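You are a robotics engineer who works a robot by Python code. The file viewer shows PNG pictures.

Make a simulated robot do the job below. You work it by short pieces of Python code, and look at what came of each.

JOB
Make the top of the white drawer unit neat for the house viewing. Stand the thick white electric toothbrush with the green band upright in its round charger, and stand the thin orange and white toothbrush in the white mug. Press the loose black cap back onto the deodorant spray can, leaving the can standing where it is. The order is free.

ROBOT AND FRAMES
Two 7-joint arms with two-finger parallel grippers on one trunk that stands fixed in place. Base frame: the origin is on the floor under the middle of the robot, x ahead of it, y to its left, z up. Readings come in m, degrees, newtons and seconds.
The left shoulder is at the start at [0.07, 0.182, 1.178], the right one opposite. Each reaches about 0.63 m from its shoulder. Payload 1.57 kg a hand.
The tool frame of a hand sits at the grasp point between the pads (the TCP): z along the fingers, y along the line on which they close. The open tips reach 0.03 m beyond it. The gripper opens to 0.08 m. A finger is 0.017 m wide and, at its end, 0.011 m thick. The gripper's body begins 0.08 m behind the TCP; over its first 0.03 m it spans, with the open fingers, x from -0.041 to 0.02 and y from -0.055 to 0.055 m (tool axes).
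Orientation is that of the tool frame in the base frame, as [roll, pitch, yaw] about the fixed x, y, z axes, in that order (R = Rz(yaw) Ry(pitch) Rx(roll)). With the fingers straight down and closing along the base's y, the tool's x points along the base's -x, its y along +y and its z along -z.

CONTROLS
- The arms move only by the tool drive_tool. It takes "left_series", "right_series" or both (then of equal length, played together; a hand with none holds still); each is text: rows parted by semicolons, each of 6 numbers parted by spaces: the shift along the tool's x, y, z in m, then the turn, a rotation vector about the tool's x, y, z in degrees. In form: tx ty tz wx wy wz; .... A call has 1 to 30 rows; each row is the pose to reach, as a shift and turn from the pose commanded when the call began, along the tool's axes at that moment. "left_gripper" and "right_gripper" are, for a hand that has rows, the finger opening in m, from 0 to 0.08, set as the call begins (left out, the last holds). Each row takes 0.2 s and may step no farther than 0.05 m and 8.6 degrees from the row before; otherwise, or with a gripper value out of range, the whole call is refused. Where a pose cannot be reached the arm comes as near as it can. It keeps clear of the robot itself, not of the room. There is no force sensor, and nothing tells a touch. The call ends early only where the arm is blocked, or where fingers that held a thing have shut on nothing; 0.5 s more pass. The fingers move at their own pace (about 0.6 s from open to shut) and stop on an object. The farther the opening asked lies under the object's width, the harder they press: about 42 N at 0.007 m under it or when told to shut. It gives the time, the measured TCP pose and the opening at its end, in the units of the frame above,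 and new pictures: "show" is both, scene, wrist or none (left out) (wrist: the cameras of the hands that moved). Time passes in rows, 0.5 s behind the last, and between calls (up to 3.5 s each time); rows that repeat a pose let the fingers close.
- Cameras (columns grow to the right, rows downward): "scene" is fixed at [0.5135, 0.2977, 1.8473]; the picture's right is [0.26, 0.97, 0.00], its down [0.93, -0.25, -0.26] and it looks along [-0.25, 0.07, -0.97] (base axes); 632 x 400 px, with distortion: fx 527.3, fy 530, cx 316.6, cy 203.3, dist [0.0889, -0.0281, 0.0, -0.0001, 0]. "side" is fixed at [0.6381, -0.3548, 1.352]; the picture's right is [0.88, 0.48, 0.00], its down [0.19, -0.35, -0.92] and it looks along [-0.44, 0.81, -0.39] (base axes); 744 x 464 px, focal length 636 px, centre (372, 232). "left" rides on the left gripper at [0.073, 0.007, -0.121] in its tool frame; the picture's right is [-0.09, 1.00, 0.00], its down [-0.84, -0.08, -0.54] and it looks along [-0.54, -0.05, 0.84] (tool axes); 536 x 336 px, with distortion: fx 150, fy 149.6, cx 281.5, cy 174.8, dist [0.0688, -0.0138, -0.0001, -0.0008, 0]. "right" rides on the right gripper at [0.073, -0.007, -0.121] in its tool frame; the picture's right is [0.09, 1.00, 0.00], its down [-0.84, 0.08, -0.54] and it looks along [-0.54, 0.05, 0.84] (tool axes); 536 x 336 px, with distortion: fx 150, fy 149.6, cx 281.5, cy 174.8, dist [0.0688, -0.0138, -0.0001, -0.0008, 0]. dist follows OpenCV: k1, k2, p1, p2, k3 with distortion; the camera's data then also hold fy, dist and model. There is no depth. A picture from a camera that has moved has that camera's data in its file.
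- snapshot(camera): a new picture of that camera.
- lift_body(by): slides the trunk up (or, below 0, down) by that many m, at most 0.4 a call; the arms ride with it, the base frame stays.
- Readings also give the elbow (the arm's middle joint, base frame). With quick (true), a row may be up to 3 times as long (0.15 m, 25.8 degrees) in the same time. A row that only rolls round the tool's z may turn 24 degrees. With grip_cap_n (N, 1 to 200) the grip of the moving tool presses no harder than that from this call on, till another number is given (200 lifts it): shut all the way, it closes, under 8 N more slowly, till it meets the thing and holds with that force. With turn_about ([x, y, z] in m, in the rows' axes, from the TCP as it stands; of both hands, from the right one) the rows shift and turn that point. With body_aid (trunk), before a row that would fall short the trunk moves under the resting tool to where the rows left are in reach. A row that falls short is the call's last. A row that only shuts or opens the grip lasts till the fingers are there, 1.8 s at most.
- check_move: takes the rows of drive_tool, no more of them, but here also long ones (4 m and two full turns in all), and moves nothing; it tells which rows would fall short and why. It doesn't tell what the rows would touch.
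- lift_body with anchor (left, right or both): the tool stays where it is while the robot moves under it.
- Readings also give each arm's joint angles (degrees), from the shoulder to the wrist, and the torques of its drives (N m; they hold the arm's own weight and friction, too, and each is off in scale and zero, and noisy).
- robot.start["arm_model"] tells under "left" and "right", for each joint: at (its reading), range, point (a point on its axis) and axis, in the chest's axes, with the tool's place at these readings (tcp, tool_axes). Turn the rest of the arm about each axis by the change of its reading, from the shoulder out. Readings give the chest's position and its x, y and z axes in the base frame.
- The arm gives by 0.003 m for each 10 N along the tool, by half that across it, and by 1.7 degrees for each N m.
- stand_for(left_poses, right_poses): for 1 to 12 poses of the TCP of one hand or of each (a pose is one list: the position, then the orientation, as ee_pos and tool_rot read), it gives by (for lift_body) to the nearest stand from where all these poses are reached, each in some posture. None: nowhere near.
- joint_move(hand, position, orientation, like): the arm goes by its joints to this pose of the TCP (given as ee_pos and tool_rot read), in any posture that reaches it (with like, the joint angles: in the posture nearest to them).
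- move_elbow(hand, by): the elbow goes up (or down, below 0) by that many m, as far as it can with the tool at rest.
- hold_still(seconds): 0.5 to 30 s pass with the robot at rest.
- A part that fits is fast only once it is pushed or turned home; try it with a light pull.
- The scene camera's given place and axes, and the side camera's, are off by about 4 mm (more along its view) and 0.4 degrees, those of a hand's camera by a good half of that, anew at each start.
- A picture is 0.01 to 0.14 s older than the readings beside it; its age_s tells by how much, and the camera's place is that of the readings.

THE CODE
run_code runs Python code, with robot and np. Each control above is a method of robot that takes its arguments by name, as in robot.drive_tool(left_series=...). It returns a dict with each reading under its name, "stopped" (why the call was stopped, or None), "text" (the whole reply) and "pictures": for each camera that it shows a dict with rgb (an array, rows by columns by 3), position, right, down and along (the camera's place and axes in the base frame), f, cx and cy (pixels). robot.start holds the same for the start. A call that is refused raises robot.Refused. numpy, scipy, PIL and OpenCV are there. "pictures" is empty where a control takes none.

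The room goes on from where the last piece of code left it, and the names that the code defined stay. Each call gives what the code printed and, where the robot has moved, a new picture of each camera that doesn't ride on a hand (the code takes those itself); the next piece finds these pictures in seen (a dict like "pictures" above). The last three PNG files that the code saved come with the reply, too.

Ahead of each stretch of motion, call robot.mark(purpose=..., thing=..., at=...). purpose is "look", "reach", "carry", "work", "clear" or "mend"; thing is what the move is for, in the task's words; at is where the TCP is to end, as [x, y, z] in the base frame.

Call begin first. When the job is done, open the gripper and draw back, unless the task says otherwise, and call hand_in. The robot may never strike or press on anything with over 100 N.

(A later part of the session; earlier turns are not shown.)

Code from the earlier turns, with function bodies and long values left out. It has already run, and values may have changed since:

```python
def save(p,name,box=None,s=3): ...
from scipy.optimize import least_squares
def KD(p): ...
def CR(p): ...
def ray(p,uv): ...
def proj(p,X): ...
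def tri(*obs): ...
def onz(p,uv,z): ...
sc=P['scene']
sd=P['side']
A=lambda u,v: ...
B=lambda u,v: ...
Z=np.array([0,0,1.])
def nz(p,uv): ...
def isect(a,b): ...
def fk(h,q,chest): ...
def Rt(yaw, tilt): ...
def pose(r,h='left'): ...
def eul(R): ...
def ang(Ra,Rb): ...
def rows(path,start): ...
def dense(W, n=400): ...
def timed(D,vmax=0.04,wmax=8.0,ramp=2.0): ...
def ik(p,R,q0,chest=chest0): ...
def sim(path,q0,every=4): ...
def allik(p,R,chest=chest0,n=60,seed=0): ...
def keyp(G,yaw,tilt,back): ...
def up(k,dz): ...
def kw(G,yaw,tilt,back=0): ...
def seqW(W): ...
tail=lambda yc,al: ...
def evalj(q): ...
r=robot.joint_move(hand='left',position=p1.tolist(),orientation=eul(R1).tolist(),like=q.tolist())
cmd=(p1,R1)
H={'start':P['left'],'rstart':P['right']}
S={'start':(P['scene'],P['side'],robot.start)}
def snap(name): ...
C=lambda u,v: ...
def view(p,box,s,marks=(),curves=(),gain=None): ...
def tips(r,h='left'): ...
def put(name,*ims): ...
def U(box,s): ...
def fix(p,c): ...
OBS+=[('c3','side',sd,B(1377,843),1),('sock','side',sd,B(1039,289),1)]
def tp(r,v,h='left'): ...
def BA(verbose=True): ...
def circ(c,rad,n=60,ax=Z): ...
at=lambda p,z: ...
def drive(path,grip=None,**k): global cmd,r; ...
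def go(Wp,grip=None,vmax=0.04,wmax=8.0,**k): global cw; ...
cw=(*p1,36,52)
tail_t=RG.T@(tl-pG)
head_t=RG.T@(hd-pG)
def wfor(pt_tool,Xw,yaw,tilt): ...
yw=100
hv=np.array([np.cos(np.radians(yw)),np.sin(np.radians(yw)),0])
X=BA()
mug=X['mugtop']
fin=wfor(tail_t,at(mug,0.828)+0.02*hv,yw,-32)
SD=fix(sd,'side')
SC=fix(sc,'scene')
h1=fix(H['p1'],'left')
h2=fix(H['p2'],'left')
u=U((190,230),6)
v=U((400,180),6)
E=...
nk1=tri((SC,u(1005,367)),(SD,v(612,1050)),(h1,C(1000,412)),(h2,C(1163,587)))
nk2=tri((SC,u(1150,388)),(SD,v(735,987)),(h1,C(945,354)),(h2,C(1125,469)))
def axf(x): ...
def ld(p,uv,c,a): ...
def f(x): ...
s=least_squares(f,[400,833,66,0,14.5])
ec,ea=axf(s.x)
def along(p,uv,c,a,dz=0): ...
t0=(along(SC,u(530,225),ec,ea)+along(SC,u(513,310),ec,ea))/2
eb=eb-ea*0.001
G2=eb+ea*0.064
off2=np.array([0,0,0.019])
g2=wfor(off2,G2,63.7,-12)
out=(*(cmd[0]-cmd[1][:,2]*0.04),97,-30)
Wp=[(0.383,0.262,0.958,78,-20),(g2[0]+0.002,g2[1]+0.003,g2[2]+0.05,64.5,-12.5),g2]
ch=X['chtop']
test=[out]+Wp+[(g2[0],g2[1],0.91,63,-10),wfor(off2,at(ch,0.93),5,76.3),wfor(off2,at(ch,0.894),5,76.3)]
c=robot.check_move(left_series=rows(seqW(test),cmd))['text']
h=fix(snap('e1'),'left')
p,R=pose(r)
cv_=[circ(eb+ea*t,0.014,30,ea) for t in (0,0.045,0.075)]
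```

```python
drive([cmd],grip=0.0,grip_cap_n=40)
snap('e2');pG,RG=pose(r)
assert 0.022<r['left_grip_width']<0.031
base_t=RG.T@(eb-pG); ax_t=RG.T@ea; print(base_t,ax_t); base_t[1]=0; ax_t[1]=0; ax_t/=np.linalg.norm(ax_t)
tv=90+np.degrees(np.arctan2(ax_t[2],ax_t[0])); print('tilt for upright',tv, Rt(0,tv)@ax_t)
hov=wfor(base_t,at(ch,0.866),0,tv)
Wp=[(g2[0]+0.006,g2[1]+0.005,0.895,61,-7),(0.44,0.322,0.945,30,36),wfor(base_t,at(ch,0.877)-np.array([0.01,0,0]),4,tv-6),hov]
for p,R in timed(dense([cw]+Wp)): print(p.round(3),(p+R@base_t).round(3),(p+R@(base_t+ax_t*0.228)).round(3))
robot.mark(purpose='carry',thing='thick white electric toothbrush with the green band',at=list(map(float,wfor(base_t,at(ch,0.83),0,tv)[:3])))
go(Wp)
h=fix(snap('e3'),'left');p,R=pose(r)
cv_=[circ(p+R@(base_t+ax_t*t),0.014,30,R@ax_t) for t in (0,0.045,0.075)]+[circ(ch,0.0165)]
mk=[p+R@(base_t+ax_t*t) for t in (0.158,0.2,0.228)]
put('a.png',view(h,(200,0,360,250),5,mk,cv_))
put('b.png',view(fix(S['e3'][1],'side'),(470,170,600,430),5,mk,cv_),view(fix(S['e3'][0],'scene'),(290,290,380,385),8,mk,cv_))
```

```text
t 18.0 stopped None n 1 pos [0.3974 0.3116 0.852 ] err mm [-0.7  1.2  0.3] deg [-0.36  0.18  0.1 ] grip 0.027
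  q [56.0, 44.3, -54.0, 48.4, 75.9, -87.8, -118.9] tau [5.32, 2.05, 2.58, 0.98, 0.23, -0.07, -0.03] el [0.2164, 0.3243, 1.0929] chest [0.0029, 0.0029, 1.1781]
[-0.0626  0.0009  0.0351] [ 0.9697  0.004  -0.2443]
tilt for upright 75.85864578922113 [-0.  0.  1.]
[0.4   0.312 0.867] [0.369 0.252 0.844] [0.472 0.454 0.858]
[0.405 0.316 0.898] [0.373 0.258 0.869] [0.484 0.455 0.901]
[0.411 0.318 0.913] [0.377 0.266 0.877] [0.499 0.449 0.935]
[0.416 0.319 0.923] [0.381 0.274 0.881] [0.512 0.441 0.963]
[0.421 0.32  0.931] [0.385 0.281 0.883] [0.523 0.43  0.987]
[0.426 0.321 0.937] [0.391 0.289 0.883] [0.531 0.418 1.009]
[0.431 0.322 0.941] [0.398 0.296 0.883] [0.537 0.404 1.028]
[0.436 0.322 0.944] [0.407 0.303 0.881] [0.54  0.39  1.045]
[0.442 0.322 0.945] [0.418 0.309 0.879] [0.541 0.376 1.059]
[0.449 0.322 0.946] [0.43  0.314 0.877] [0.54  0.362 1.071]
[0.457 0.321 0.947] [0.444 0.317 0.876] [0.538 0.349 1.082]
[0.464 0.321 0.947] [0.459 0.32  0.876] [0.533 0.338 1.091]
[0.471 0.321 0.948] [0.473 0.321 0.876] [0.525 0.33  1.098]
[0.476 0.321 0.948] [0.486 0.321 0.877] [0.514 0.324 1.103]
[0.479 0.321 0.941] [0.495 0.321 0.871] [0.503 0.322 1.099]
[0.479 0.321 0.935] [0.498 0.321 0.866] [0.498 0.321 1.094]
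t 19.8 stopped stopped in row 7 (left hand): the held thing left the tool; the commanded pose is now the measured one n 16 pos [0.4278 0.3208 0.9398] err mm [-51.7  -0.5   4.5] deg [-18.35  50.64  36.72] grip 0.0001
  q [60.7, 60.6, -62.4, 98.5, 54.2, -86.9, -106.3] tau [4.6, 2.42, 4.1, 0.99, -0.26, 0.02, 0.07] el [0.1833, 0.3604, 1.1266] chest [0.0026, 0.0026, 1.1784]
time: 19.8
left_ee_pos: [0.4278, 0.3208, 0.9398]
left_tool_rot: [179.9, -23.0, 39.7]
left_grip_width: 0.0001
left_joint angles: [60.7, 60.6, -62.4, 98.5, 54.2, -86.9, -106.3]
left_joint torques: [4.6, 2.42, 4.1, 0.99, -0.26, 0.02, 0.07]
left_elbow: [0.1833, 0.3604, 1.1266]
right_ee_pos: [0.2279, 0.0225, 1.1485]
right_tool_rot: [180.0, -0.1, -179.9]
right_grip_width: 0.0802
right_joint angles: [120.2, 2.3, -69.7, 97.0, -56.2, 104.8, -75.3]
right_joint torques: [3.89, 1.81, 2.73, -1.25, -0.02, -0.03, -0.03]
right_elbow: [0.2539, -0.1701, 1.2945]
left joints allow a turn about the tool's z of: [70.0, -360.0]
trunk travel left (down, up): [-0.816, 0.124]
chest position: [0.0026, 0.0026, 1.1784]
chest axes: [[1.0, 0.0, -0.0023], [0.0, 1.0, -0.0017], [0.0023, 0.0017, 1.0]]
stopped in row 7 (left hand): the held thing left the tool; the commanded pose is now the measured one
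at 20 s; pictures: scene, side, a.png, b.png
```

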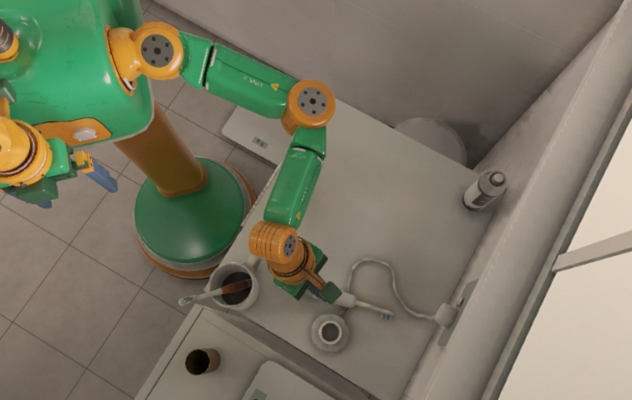

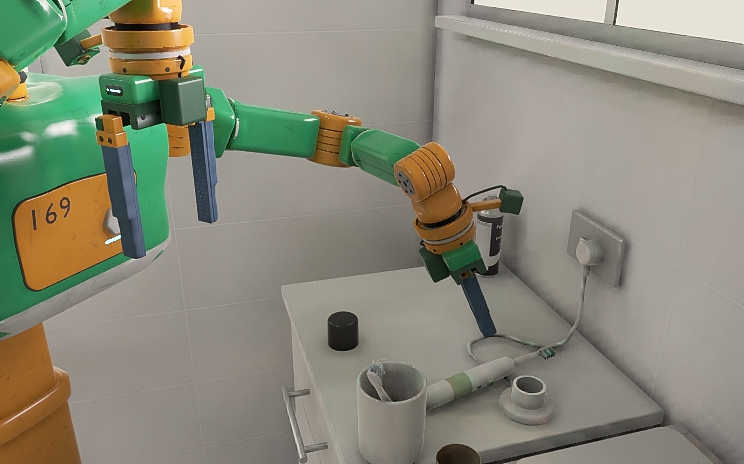

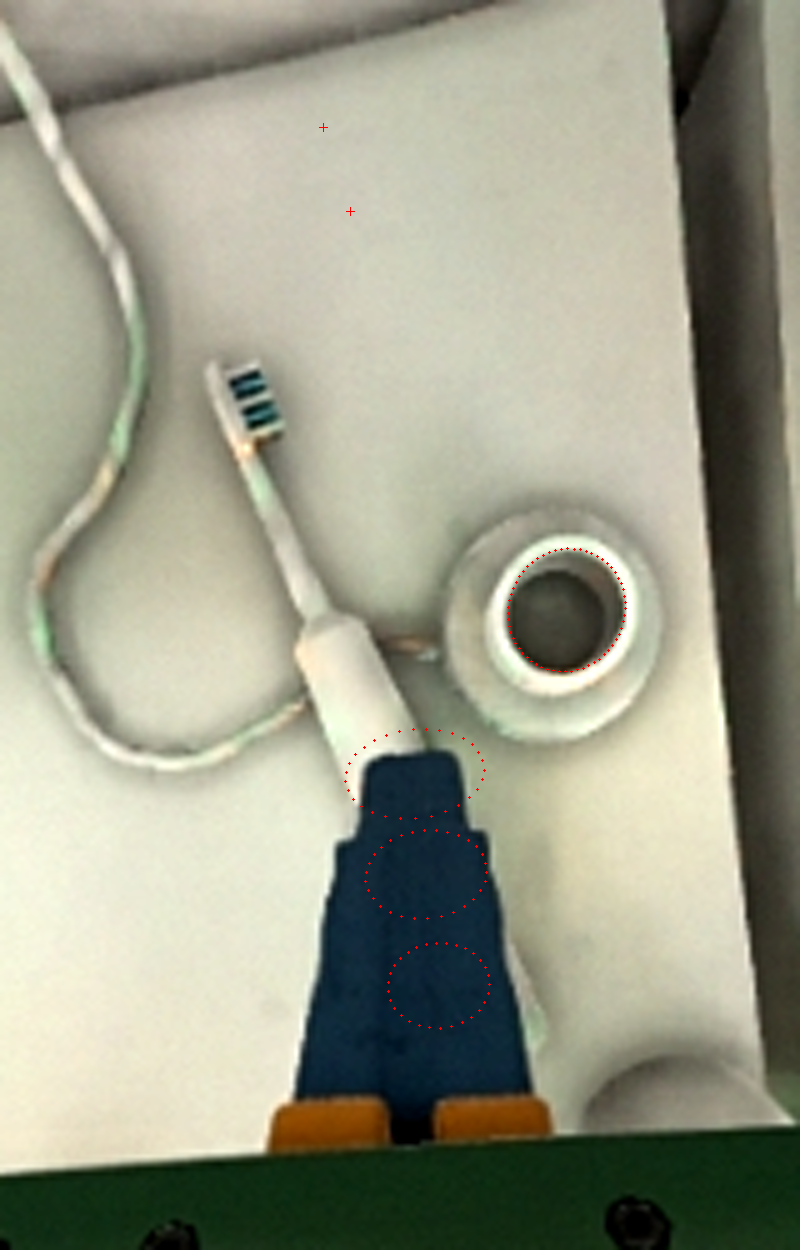

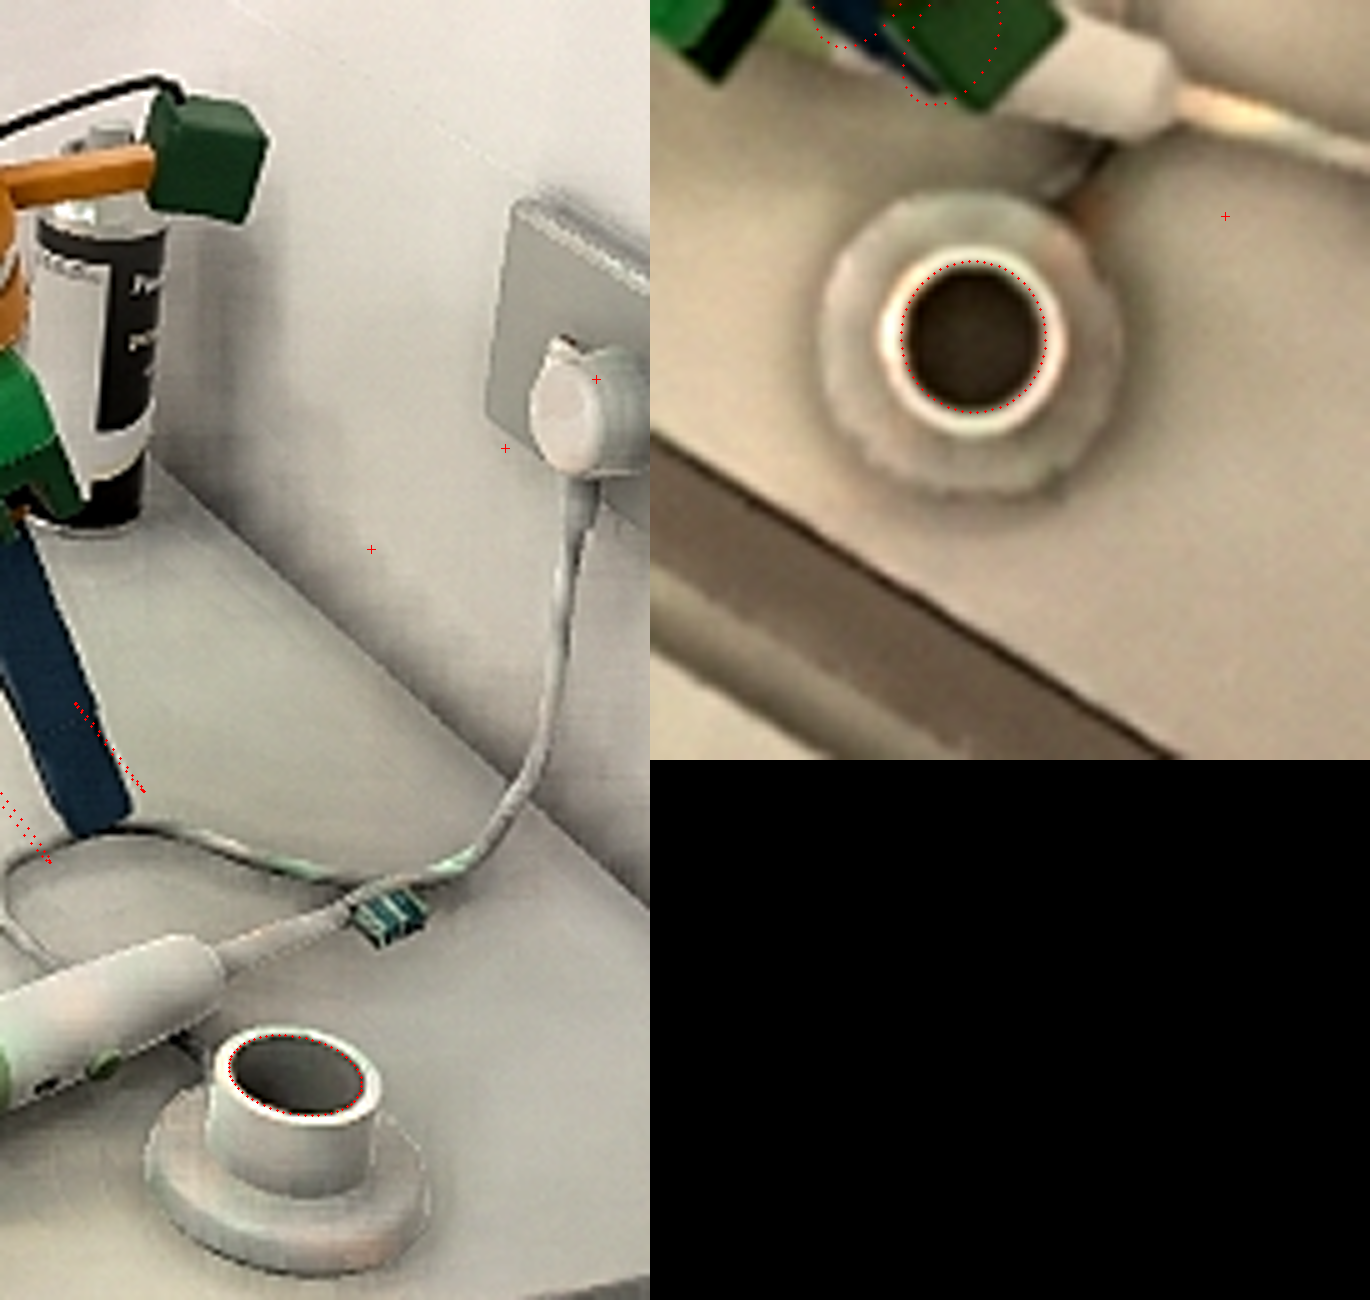

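```python
cmd=pose(r)
cv_=[circ(eb+ea*t,0.014,30,ea) for t in (0,0.045,0.075)]
put('a.png',view(fix(H['e1'],'left'),(230,0,340,240),5,[X['button']],cv_),view(fix(H['e2'],'left'),(230,0,340,240),5,[X['button']],cv_))
put('b.png',np.vstack([view(fix(S[k][1],'side'),(410,325,570,425),6,[],cv_) for k in ('e2','e3')]))
print(S['e2'][2]['text'])
snap('e4')
put('c.png',view(fix(S['e4'][0],'scene'),(210,235,420,365),7,[],cv_))
print(np.abs(S['e4'][1]['rgb'].astype(int)-S['e3'][1]['rgb'])[340:410,420:560].mean())
```

```text
time: 18.0
left_ee_pos: [0.3974, 0.3116, 0.852]
left_tool_rot: [180.0, 12.4, 63.8]
left_grip_width: 0.027
left_joint angles: [56.0, 44.3, -54.0, 48.4, 75.9, -87.8, -118.9]
left_joint torques: [5.32, 2.05, 2.58, 0.98, 0.23, -0.07, -0.03]
left_elbow: [0.2164, 0.3243, 1.0929]
right_ee_pos: [0.2278, 0.0226, 1.1485]
right_tool_rot: [180.0, -0.1, -179.9]
right_grip_width: 0.0802
right_joint angles: [120.3, 2.3, -69.6, 97.0, -56.1, 104.9, -75.2]
right_joint torques: [3.99, 1.86, 2.75, -1.13, 0.02, -0.02, -0.01]
right_elbow: [0.2539, -0.1701, 1.2945]
left joints allow a turn about the tool's z of: [50.0, -290.0]
trunk travel left (down, up): [-0.816, 0.124]
chest position: [0.0029, 0.0029, 1.1781]
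chest axes: [[1.0, 0.0, -0.0025], [-0.0001, 1.0, -0.0019], [0.0025, 0.0019, 1.0]]
0.8268707482993197
at 20 s; pictures: a.png, b.png, c.png
```

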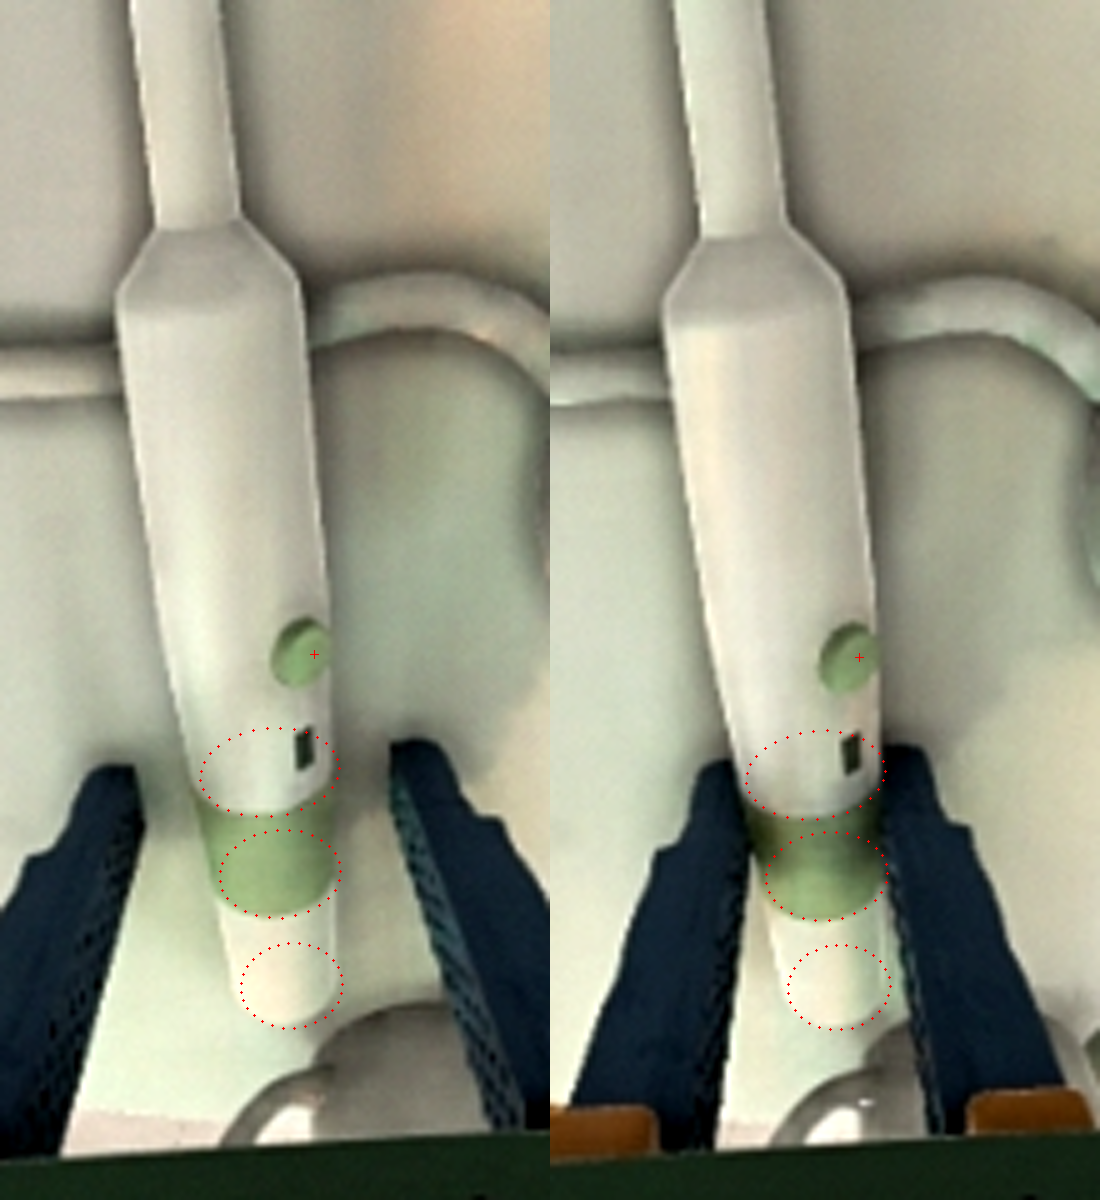

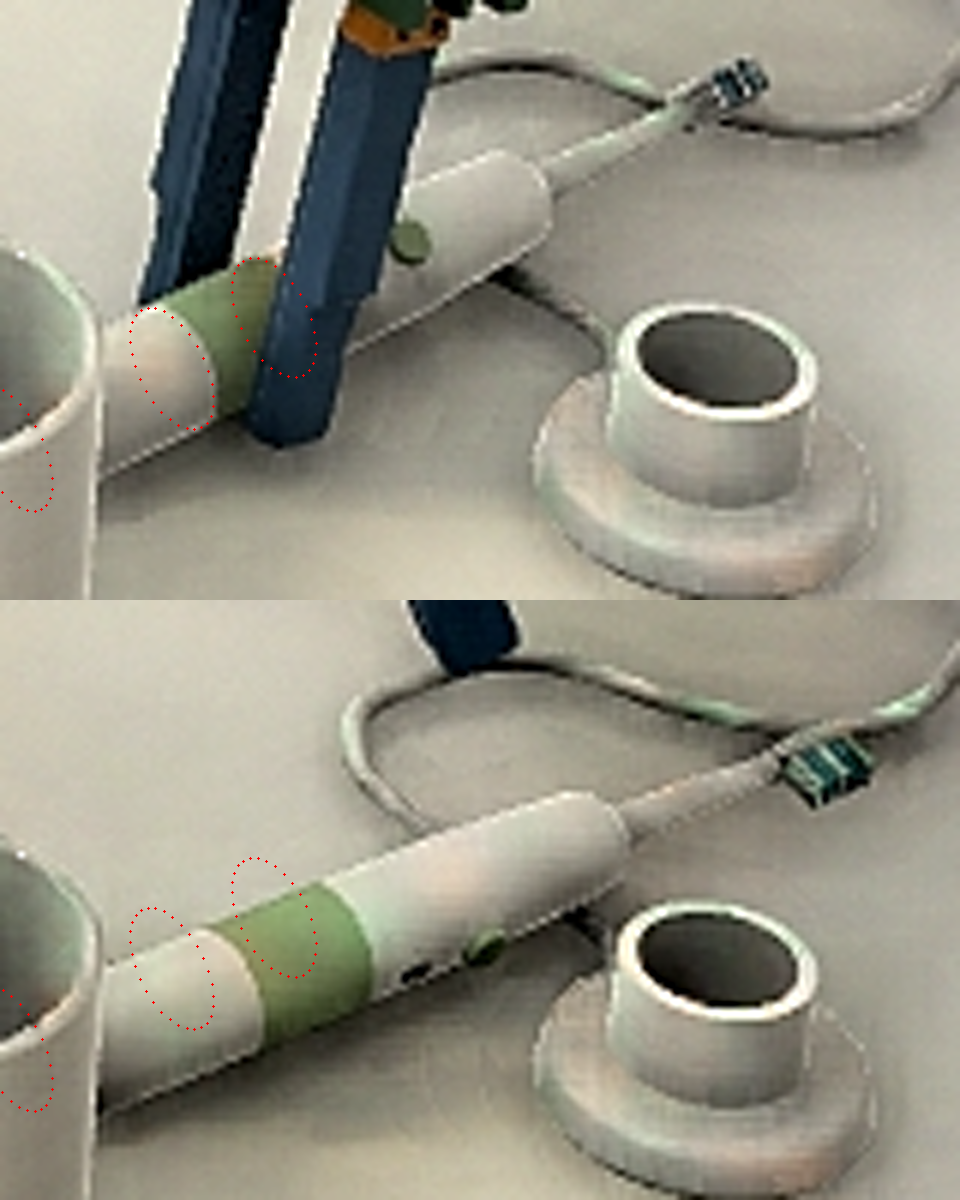

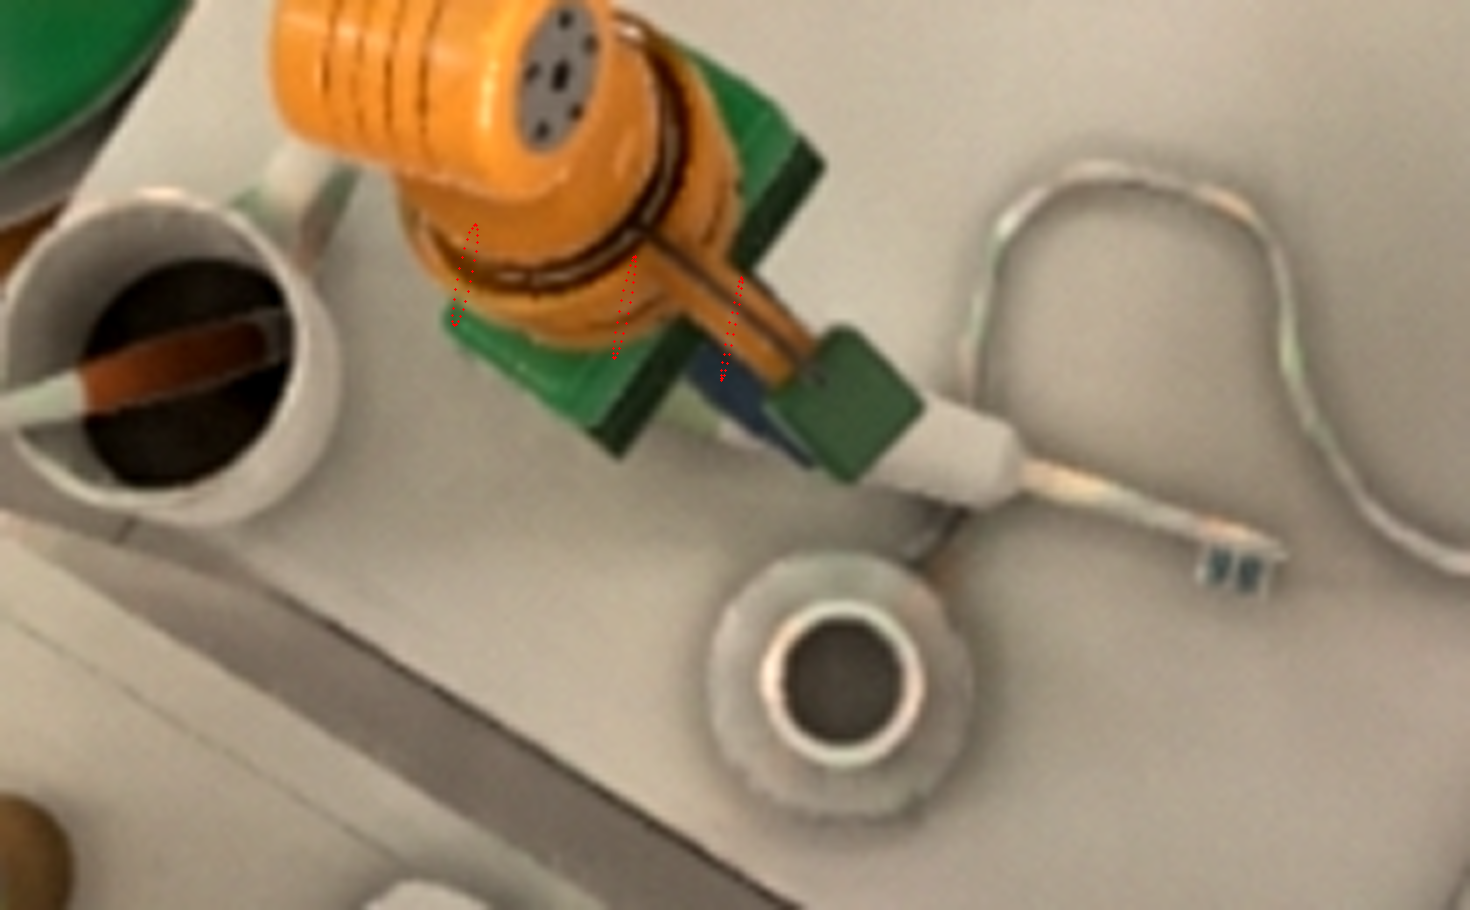

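```python
SD3=fix(S['e3'][1],'side');SC3=fix(S['e4'][0],'scene');h3=fix(H['e3'],'left')
v=U((410,225),6);u=U((210,235),7);w=U((200,0),5)
E=[(SD3,v(*x)) for x in [(110,967),(208,928),(318,882),(110,1110),(263,1047),(372,998)]]+[(SC3,u(660,419)),(SC3,u(720,438)),(h3,w(538,1008))]
nk1=tri((SC3,u(1025,473)),(SD3,v(628,824)),(h3,w(319,620)));nk2=tri((SC3,u(1195,525)),(SD3,v(775,765)),(h3,w(248,452)));print(nk1,nk2)
def f(x):
    c,a=axf(x);return np.r_[[ld(p,uv,c,a)*1000-x[4] for p,uv in E],np.cross(nk1[0]-c,a)*1000,np.cross(nk2[0]-c,a)*700]
s=least_squares(f,[410,833,60,0,14.2]);print(s.x,s.fun.round(1))
ec,ea2=axf(s.x)
tb=[along(SD3,v(*x),ec,ea2) for x in [(208,928),(263,1047),(318,882),(372,998)]];print(tb,(nk1[0]-ec)@ea2)
eb2=ec+ea2*(np.mean(tb)-0.0595);print(eb2,eb)
cv_=[circ(eb2+ea2*t,0.0142,30,ea2) for t in (0,0.045,0.075)]
put('a.png',view(SD3,(410,325,570,425),8,[eb2+ea2*0.228,eb2+ea2*0.158],cv_))
put('b.png',view(h3,(200,50,360,250),5,[eb2+ea2*0.228,eb2+ea2*0.158],cv_))
```

```text
(array([0.4593, 0.3831, 0.8372]), [np.float64(0.0003), np.float64(0.0029), np.float64(0.0025)]) (array([0.4845, 0.4242, 0.8374]), [np.float64(0.0012), np.float64(0.0011), np.float64(0.0008)])
[408.2235 833.0306  58.3236   2.0683  13.7544] [ 0.  -0.2 -0.  -0.2  0.3 -0.1  0.2  0.4 -0.5 -0.6  0.4 -0.1  0.5 -0.3 -0.2]
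[np.float64(-0.011540703843627886), np.float64(-0.010521979927432186), np.float64(0.01867189614297522), np.float64(0.01953840571374587)] 0.09765463307694824
[0.3791 0.2528 0.831 ] [0.3679 0.2496 0.8312]
at 20 s; pictures: a.png, b.png
```

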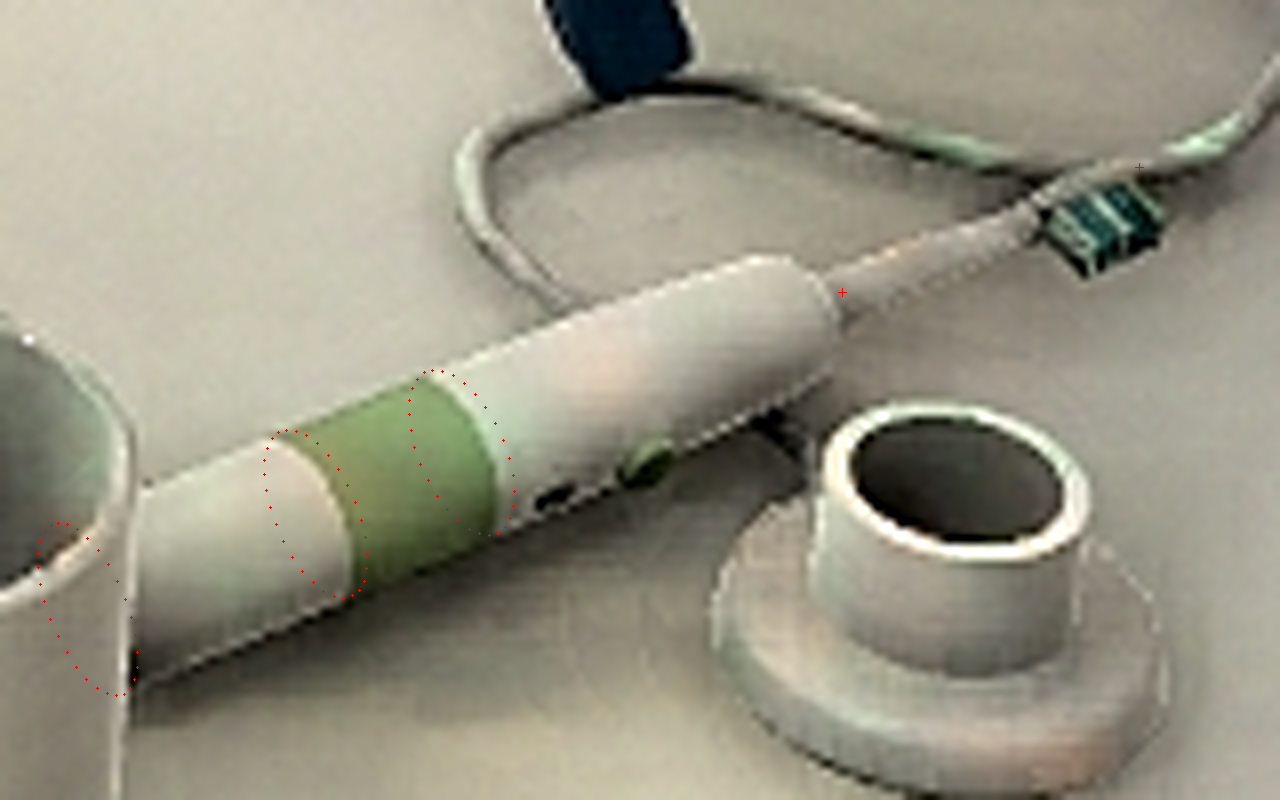

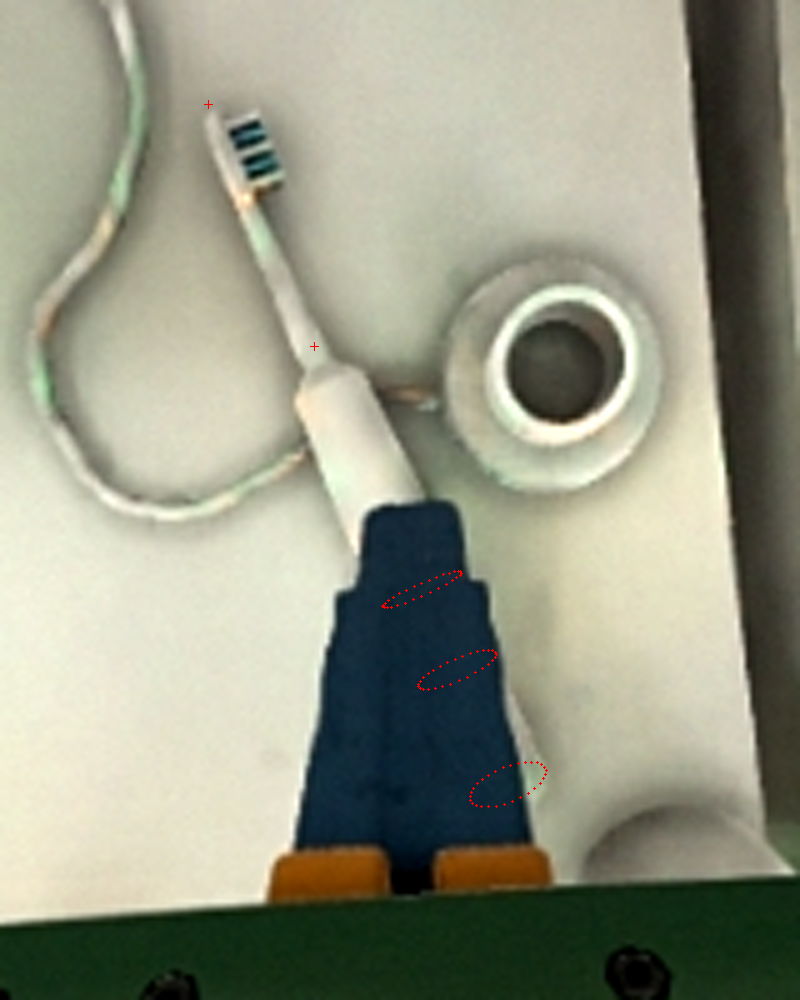

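```python
eb2=eb2-0.003*ea2
cw=(*cmd[0],39.7,23.0)
G2=eb2+ea2*0.076; off2=np.array([0,0,0.017])
g2=wfor(off2,G2,58.3,-8); print(g2)
robot.mark(purpose='mend',thing='thick white electric toothbrush with the green band',at=list(map(float,g2[:3])))
go([(g2[0]+0.001,g2[1]+0.001,0.905,57.5,-7),g2],grip=0.052,vmax=0.022)
h=fix(snap('e5'),'left');p,R=pose(r)
cv_=[circ(eb2+ea2*t,0.014,30,ea2) for t in (0,0.045,0.075)]
put('a.png',view(h,(0,0,536,336),2.7,[eb2+ea2*0.158]+tips(r),cv_+[circ(ch,0.0165)]))
put('b.png',view(fix(S['e5'][1],'side'),(400,310,570,430),7,tips(r),cv_))
```

```text
(np.float64(0.41866978131067845), np.float64(0.31692763461879575), np.float64(0.8504981231568487), 58.3, -8)
t 22.2 stopped None n 9 pos [0.4188 0.3184 0.8504] err mm [ 0.1  1.5 -0.1] deg [-0. -0. -0.] grip 0.0517
  q [62.1, 37.4, -57.6, 35.1, 72.0, -85.1, -128.9] tau [4.58, 1.95, 1.93, 1.1, 0.15, 0.29, 0.03] el [0.2381, 0.2994, 1.1034] chest [0.0022, 0.0024, 1.1784]
at 22 s; pictures: scene, side, a.png, b.png
```

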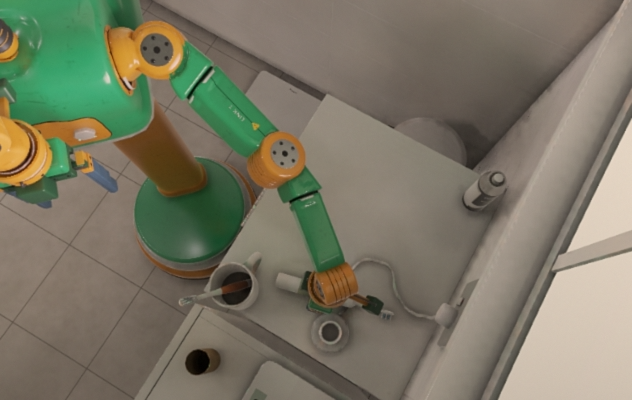

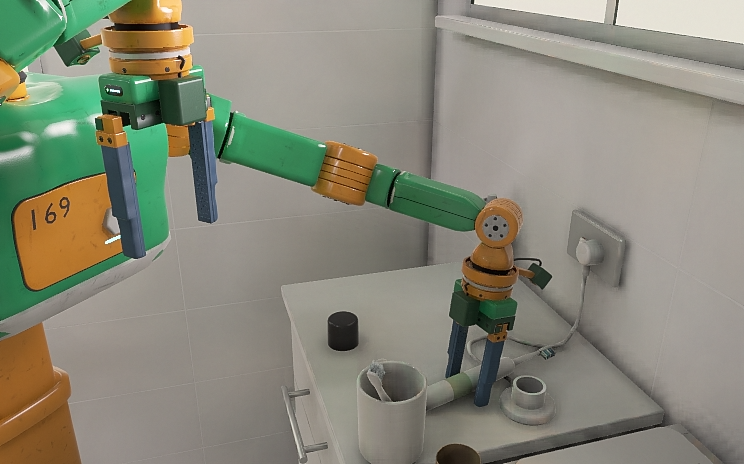

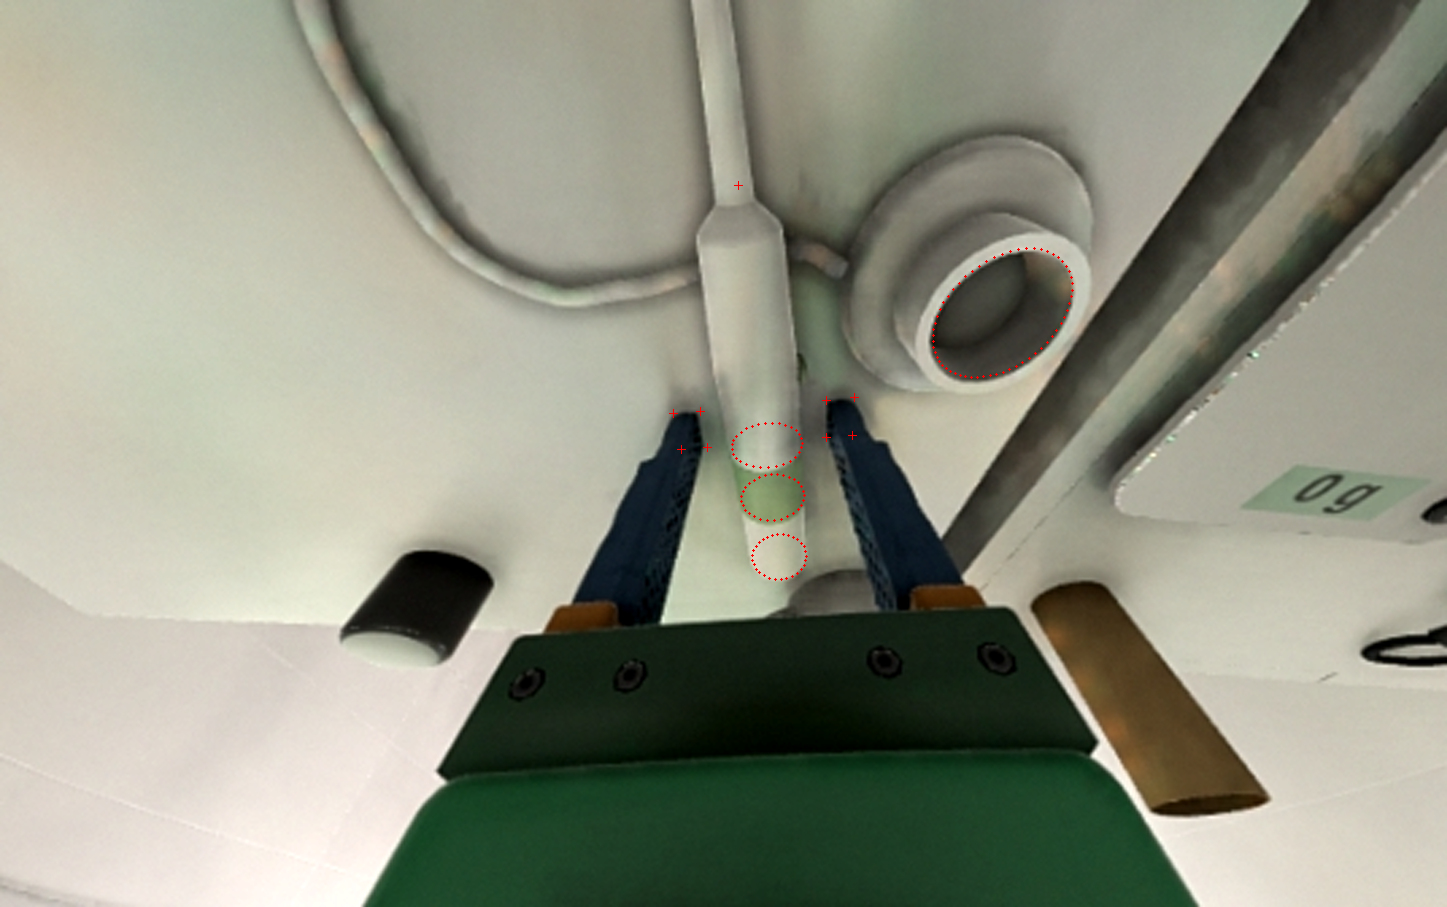

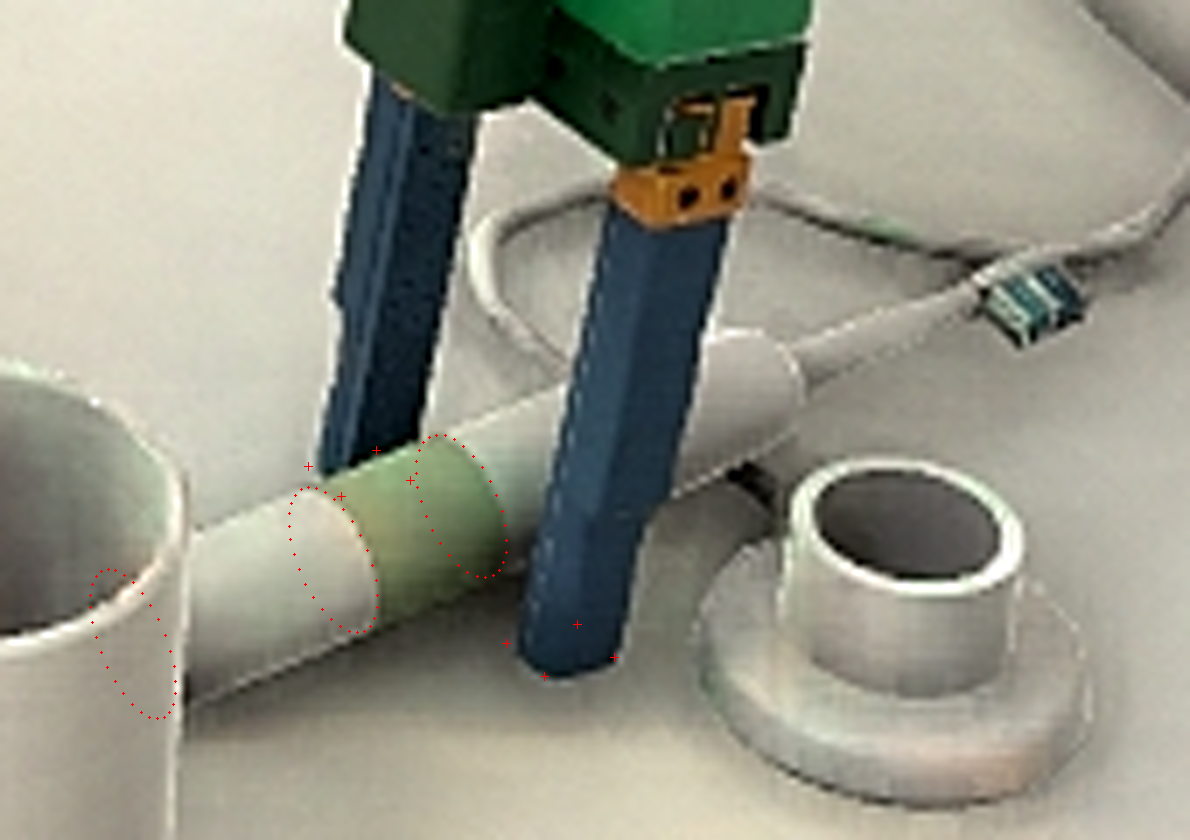

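```python
drive([cmd,cmd],grip=0.0,grip_cap_n=200)
snap('e6');pG,RG=pose(r)
assert 0.022<r['left_grip_width']<0.031
base_t=RG.T@(eb2-pG); ax_t=RG.T@ea2; print(base_t,ax_t); base_t[1]=0; ax_t[1]=0; ax_t/=np.linalg.norm(ax_t)
tv=90+np.degrees(np.arctan2(ax_t[2],ax_t[0])); print('tilt for upright',tv)
robot.mark(purpose='carry',thing='thick white electric toothbrush with the green band',at=list(map(float,wfor(base_t,at(ch,0.83),0,tv)[:3])))
go([(g2[0],g2[1],g2[2]+0.022,58.3,-8)],vmax=0.008)
snap('e7');p,R=pose(r)
def brush(r):
    p,R=pose(r)
    return [p+R@(base_t+ax_t*t) for t in (0.155,0.2,0.228)],[circ(p+R@(base_t+ax_t*t),0.014,30,R@ax_t) for t in (0,0.045,0.075)]+[circ(ch,0.0165)]
put('a.png',*[view(fix(H[k],'left'),(230,0,340,240),5,*brush(S[k][2])) for k in ('e6','e7')])
put('b.png',np.vstack([view(fix(S[k][1],'side'),(410,315,570,425),6,*brush(S[k][2])) for k in ('e6','e7')]))
```

```text
t 23.1 stopped None n 2 pos [0.419  0.318  0.8504] err mm [ 0.3  1.1 -0.1] deg [-0.09  0.05 -0.  ] grip 0.0268
  q [62.3, 37.2, -57.6, 34.8, 72.0, -85.2, -129.0] tau [4.63, 1.66, 1.57, 0.92, 0.14, 0.08, 0.03] el [0.2411, 0.2971, 1.1053] chest [0.0022, 0.0024, 1.1784]
[-0.0759  0.0003  0.0305] [ 0.9843 -0.0004 -0.1765]
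tilt for upright 79.8317141127379
t 25.0 stopped None n 5 pos [0.4192 0.3185 0.8715] err mm [ 0.5  1.6 -1. ] deg [-0.09  0.05 -0.  ] grip 0.0268
  q [62.9, 40.8, -56.8, 42.6, 72.3, -89.2, -125.1] tau [5.48, 2.78, 2.64, 0.94, 0.19, -0.17, -0.04] el [0.2331, 0.3121, 1.1099] chest [0.0048, 0.0022, 1.1795]
at 25 s; pictures: scene, side, a.png, b.png
```

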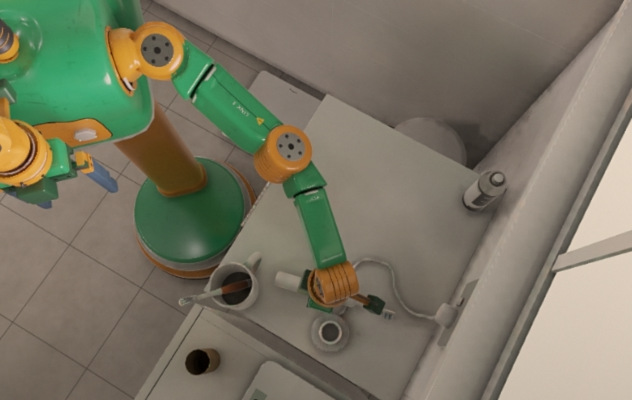

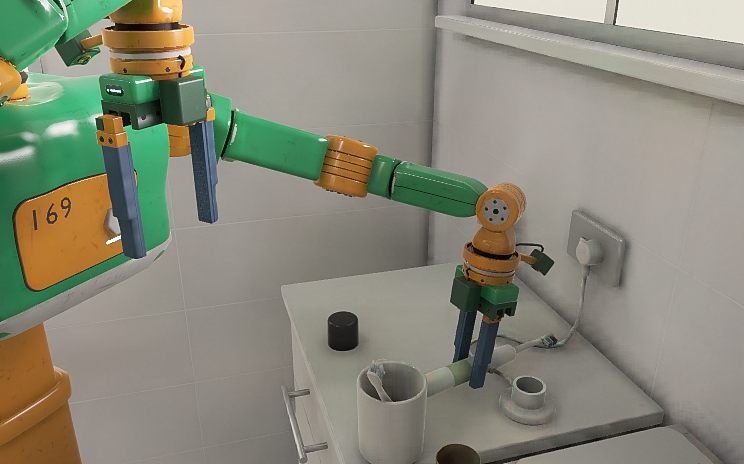

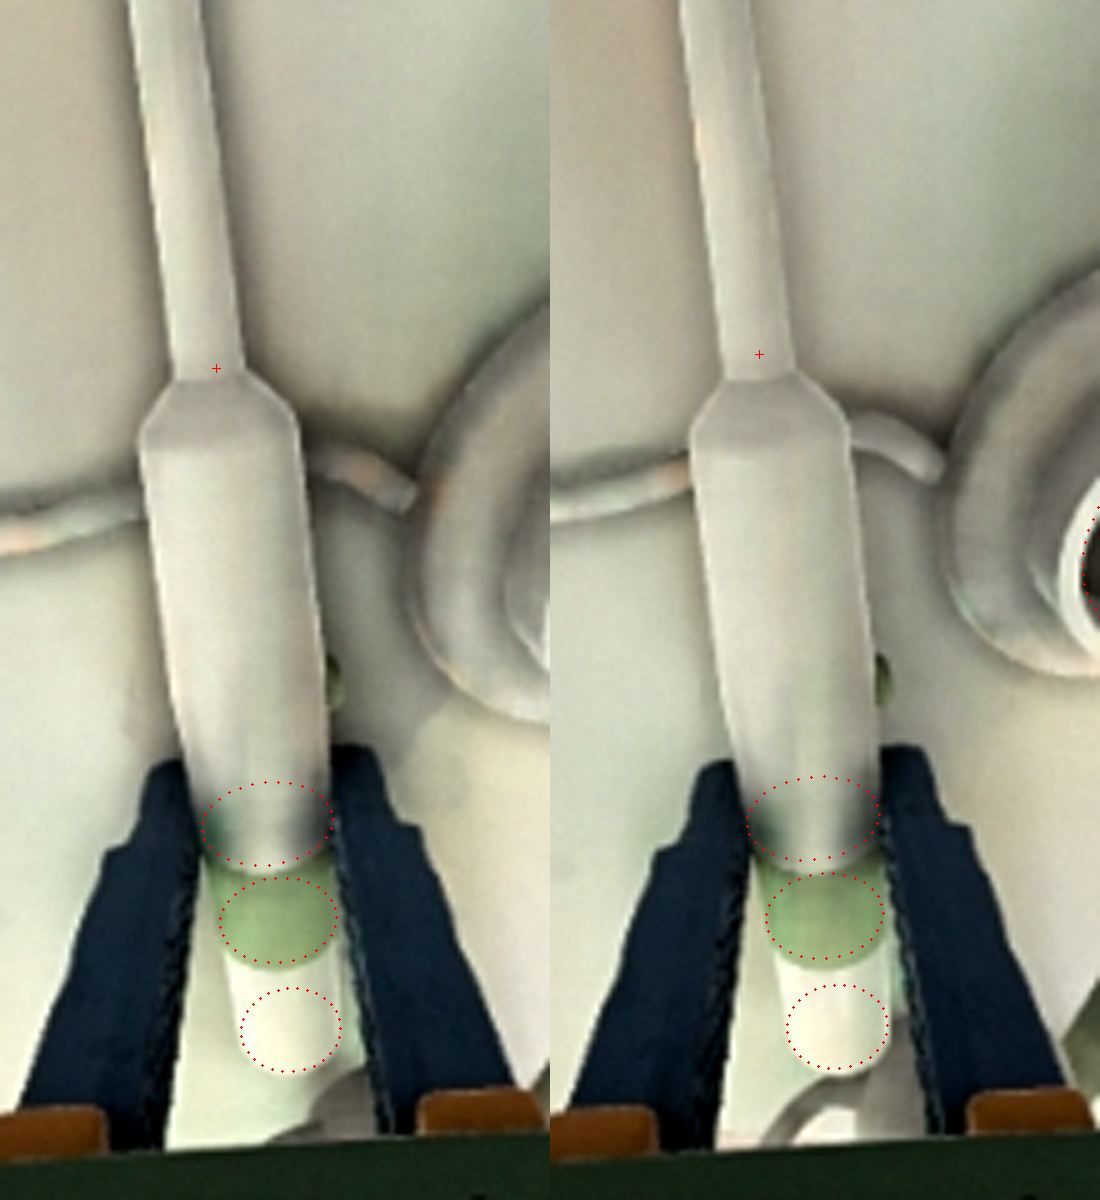

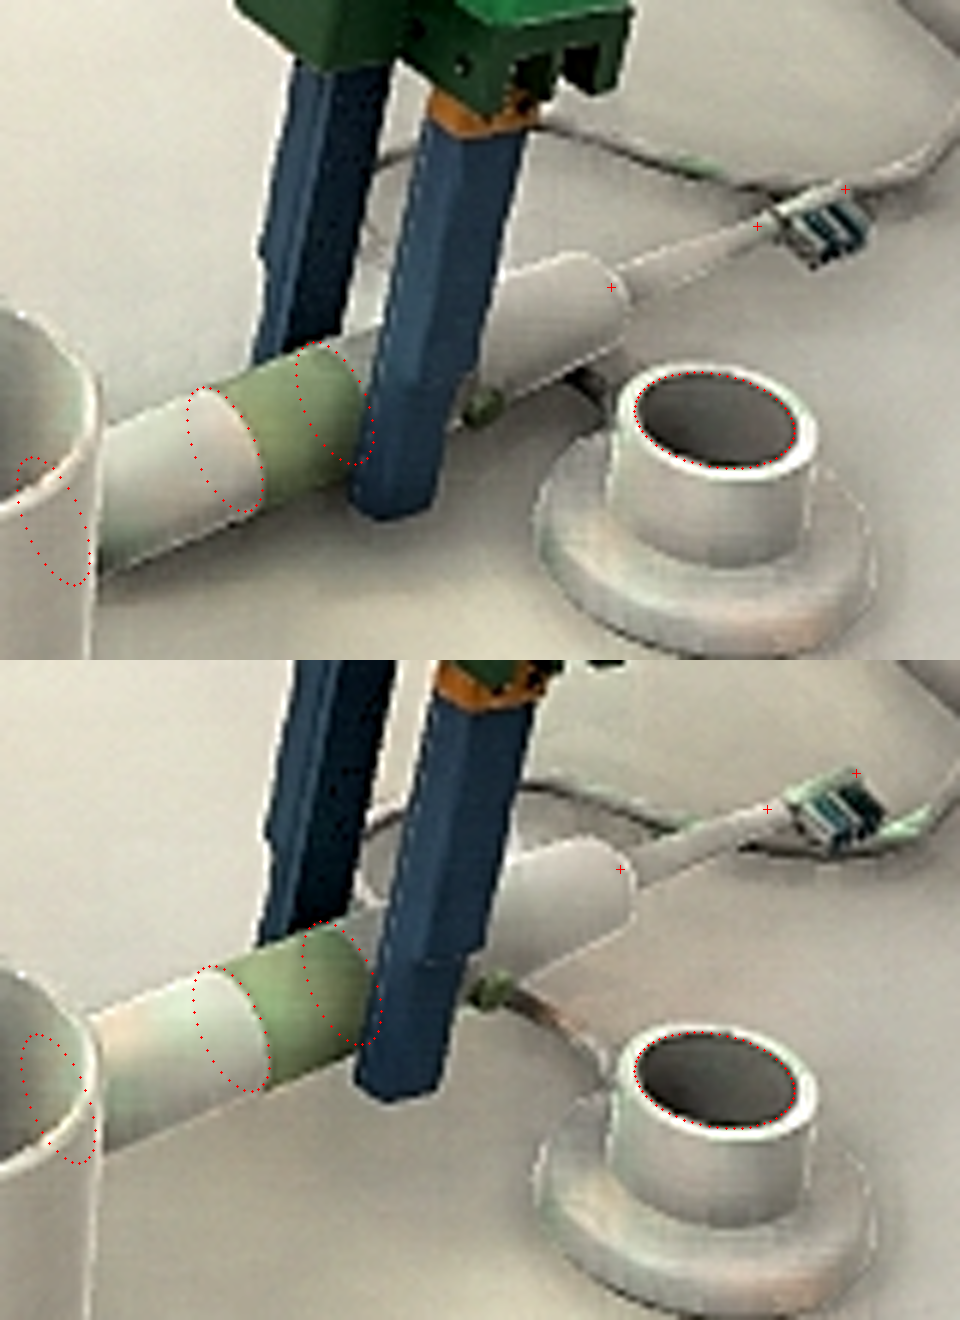

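```python
hov=wfor(base_t,at(ch,0.862),0,tv)
Wp=[(0.424,0.319,0.893,54,3),(0.445,0.322,0.935,30,38),wfor(base_t,at(ch,0.871)-np.array([0.012,0,0]),4,tv-6),hov]
for p,R in timed(dense([cw]+Wp),0.02,6): print(p.round(3),(p+R@base_t).round(3),(p+R@(base_t+ax_t*0.228)).round(3))
go(Wp,vmax=0.02,wmax=6)
h=fix(snap('e8'),'left')
put('a.png',view(h,(220,120,350,250),9,*brush(r)))
put('b.png',view(fix(S['e8'][1],'side'),(470,170,600,430),5,*brush(r)),view(fix(S['e8'][0],'scene'),(290,290,380,385),8,*brush(r)))
```

```text
[0.42  0.317 0.877] [0.378 0.251 0.854] [0.499 0.443 0.872]
[0.422 0.318 0.886] [0.379 0.255 0.857] [0.506 0.441 0.894]
[0.425 0.319 0.895] [0.381 0.26  0.859] [0.513 0.437 0.916]
[0.427 0.32  0.902] [0.383 0.266 0.86 ] [0.519 0.432 0.936]
[0.43  0.32  0.909] [0.385 0.272 0.861] [0.526 0.425 0.955]
[0.433 0.321 0.916] [0.388 0.278 0.862] [0.531 0.417 0.973]
[0.435 0.321 0.921] [0.392 0.284 0.863] [0.536 0.408 0.989]
[0.438 0.322 0.926] [0.396 0.29  0.864] [0.539 0.398 1.005]
[0.441 0.322 0.931] [0.402 0.295 0.864] [0.541 0.389 1.019]
[0.445 0.322 0.935] [0.408 0.301 0.864] [0.541 0.379 1.032]
[0.448 0.322 0.938] [0.416 0.306 0.864] [0.541 0.369 1.044]
[0.452 0.322 0.941] [0.425 0.31  0.865] [0.539 0.36  1.056]
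[0.457 0.322 0.944] [0.435 0.313 0.866] [0.537 0.351 1.066]
[0.462 0.321 0.947] [0.445 0.316 0.867] [0.534 0.343 1.075]
[0.466 0.321 0.949] [0.456 0.319 0.868] [0.529 0.336 1.083]
[0.471 0.321 0.951] [0.467 0.32  0.869] [0.524 0.33  1.09 ]
[0.475 0.321 0.952] [0.478 0.321 0.87 ] [0.517 0.326 1.095]
[0.479 0.321 0.952] [0.488 0.321 0.871] [0.509 0.323 1.098]
[0.481 0.321 0.945] [0.495 0.321 0.865] [0.501 0.321 1.093]
[0.482 0.321 0.942] [0.498 0.321 0.862] [0.498 0.321 1.09 ]
t 30.1 stopped None n 20 pos [0.4822 0.3226 0.9436] err mm [0.6 1.3 1.5] deg [0.22 0.23 0.18] grip 0.0267
  q [23.2, 69.4, -60.8, 95.5, -59.9, -33.5, -46.3] tau [4.09, 4.84, 4.4, 1.34, -0.4, -1.11, -0.01] el [0.1177, 0.3816, 1.0982] chest [0.0028, 0.0024, 1.1791]
at 30 s; pictures: scene, side, a.png, b.png
```

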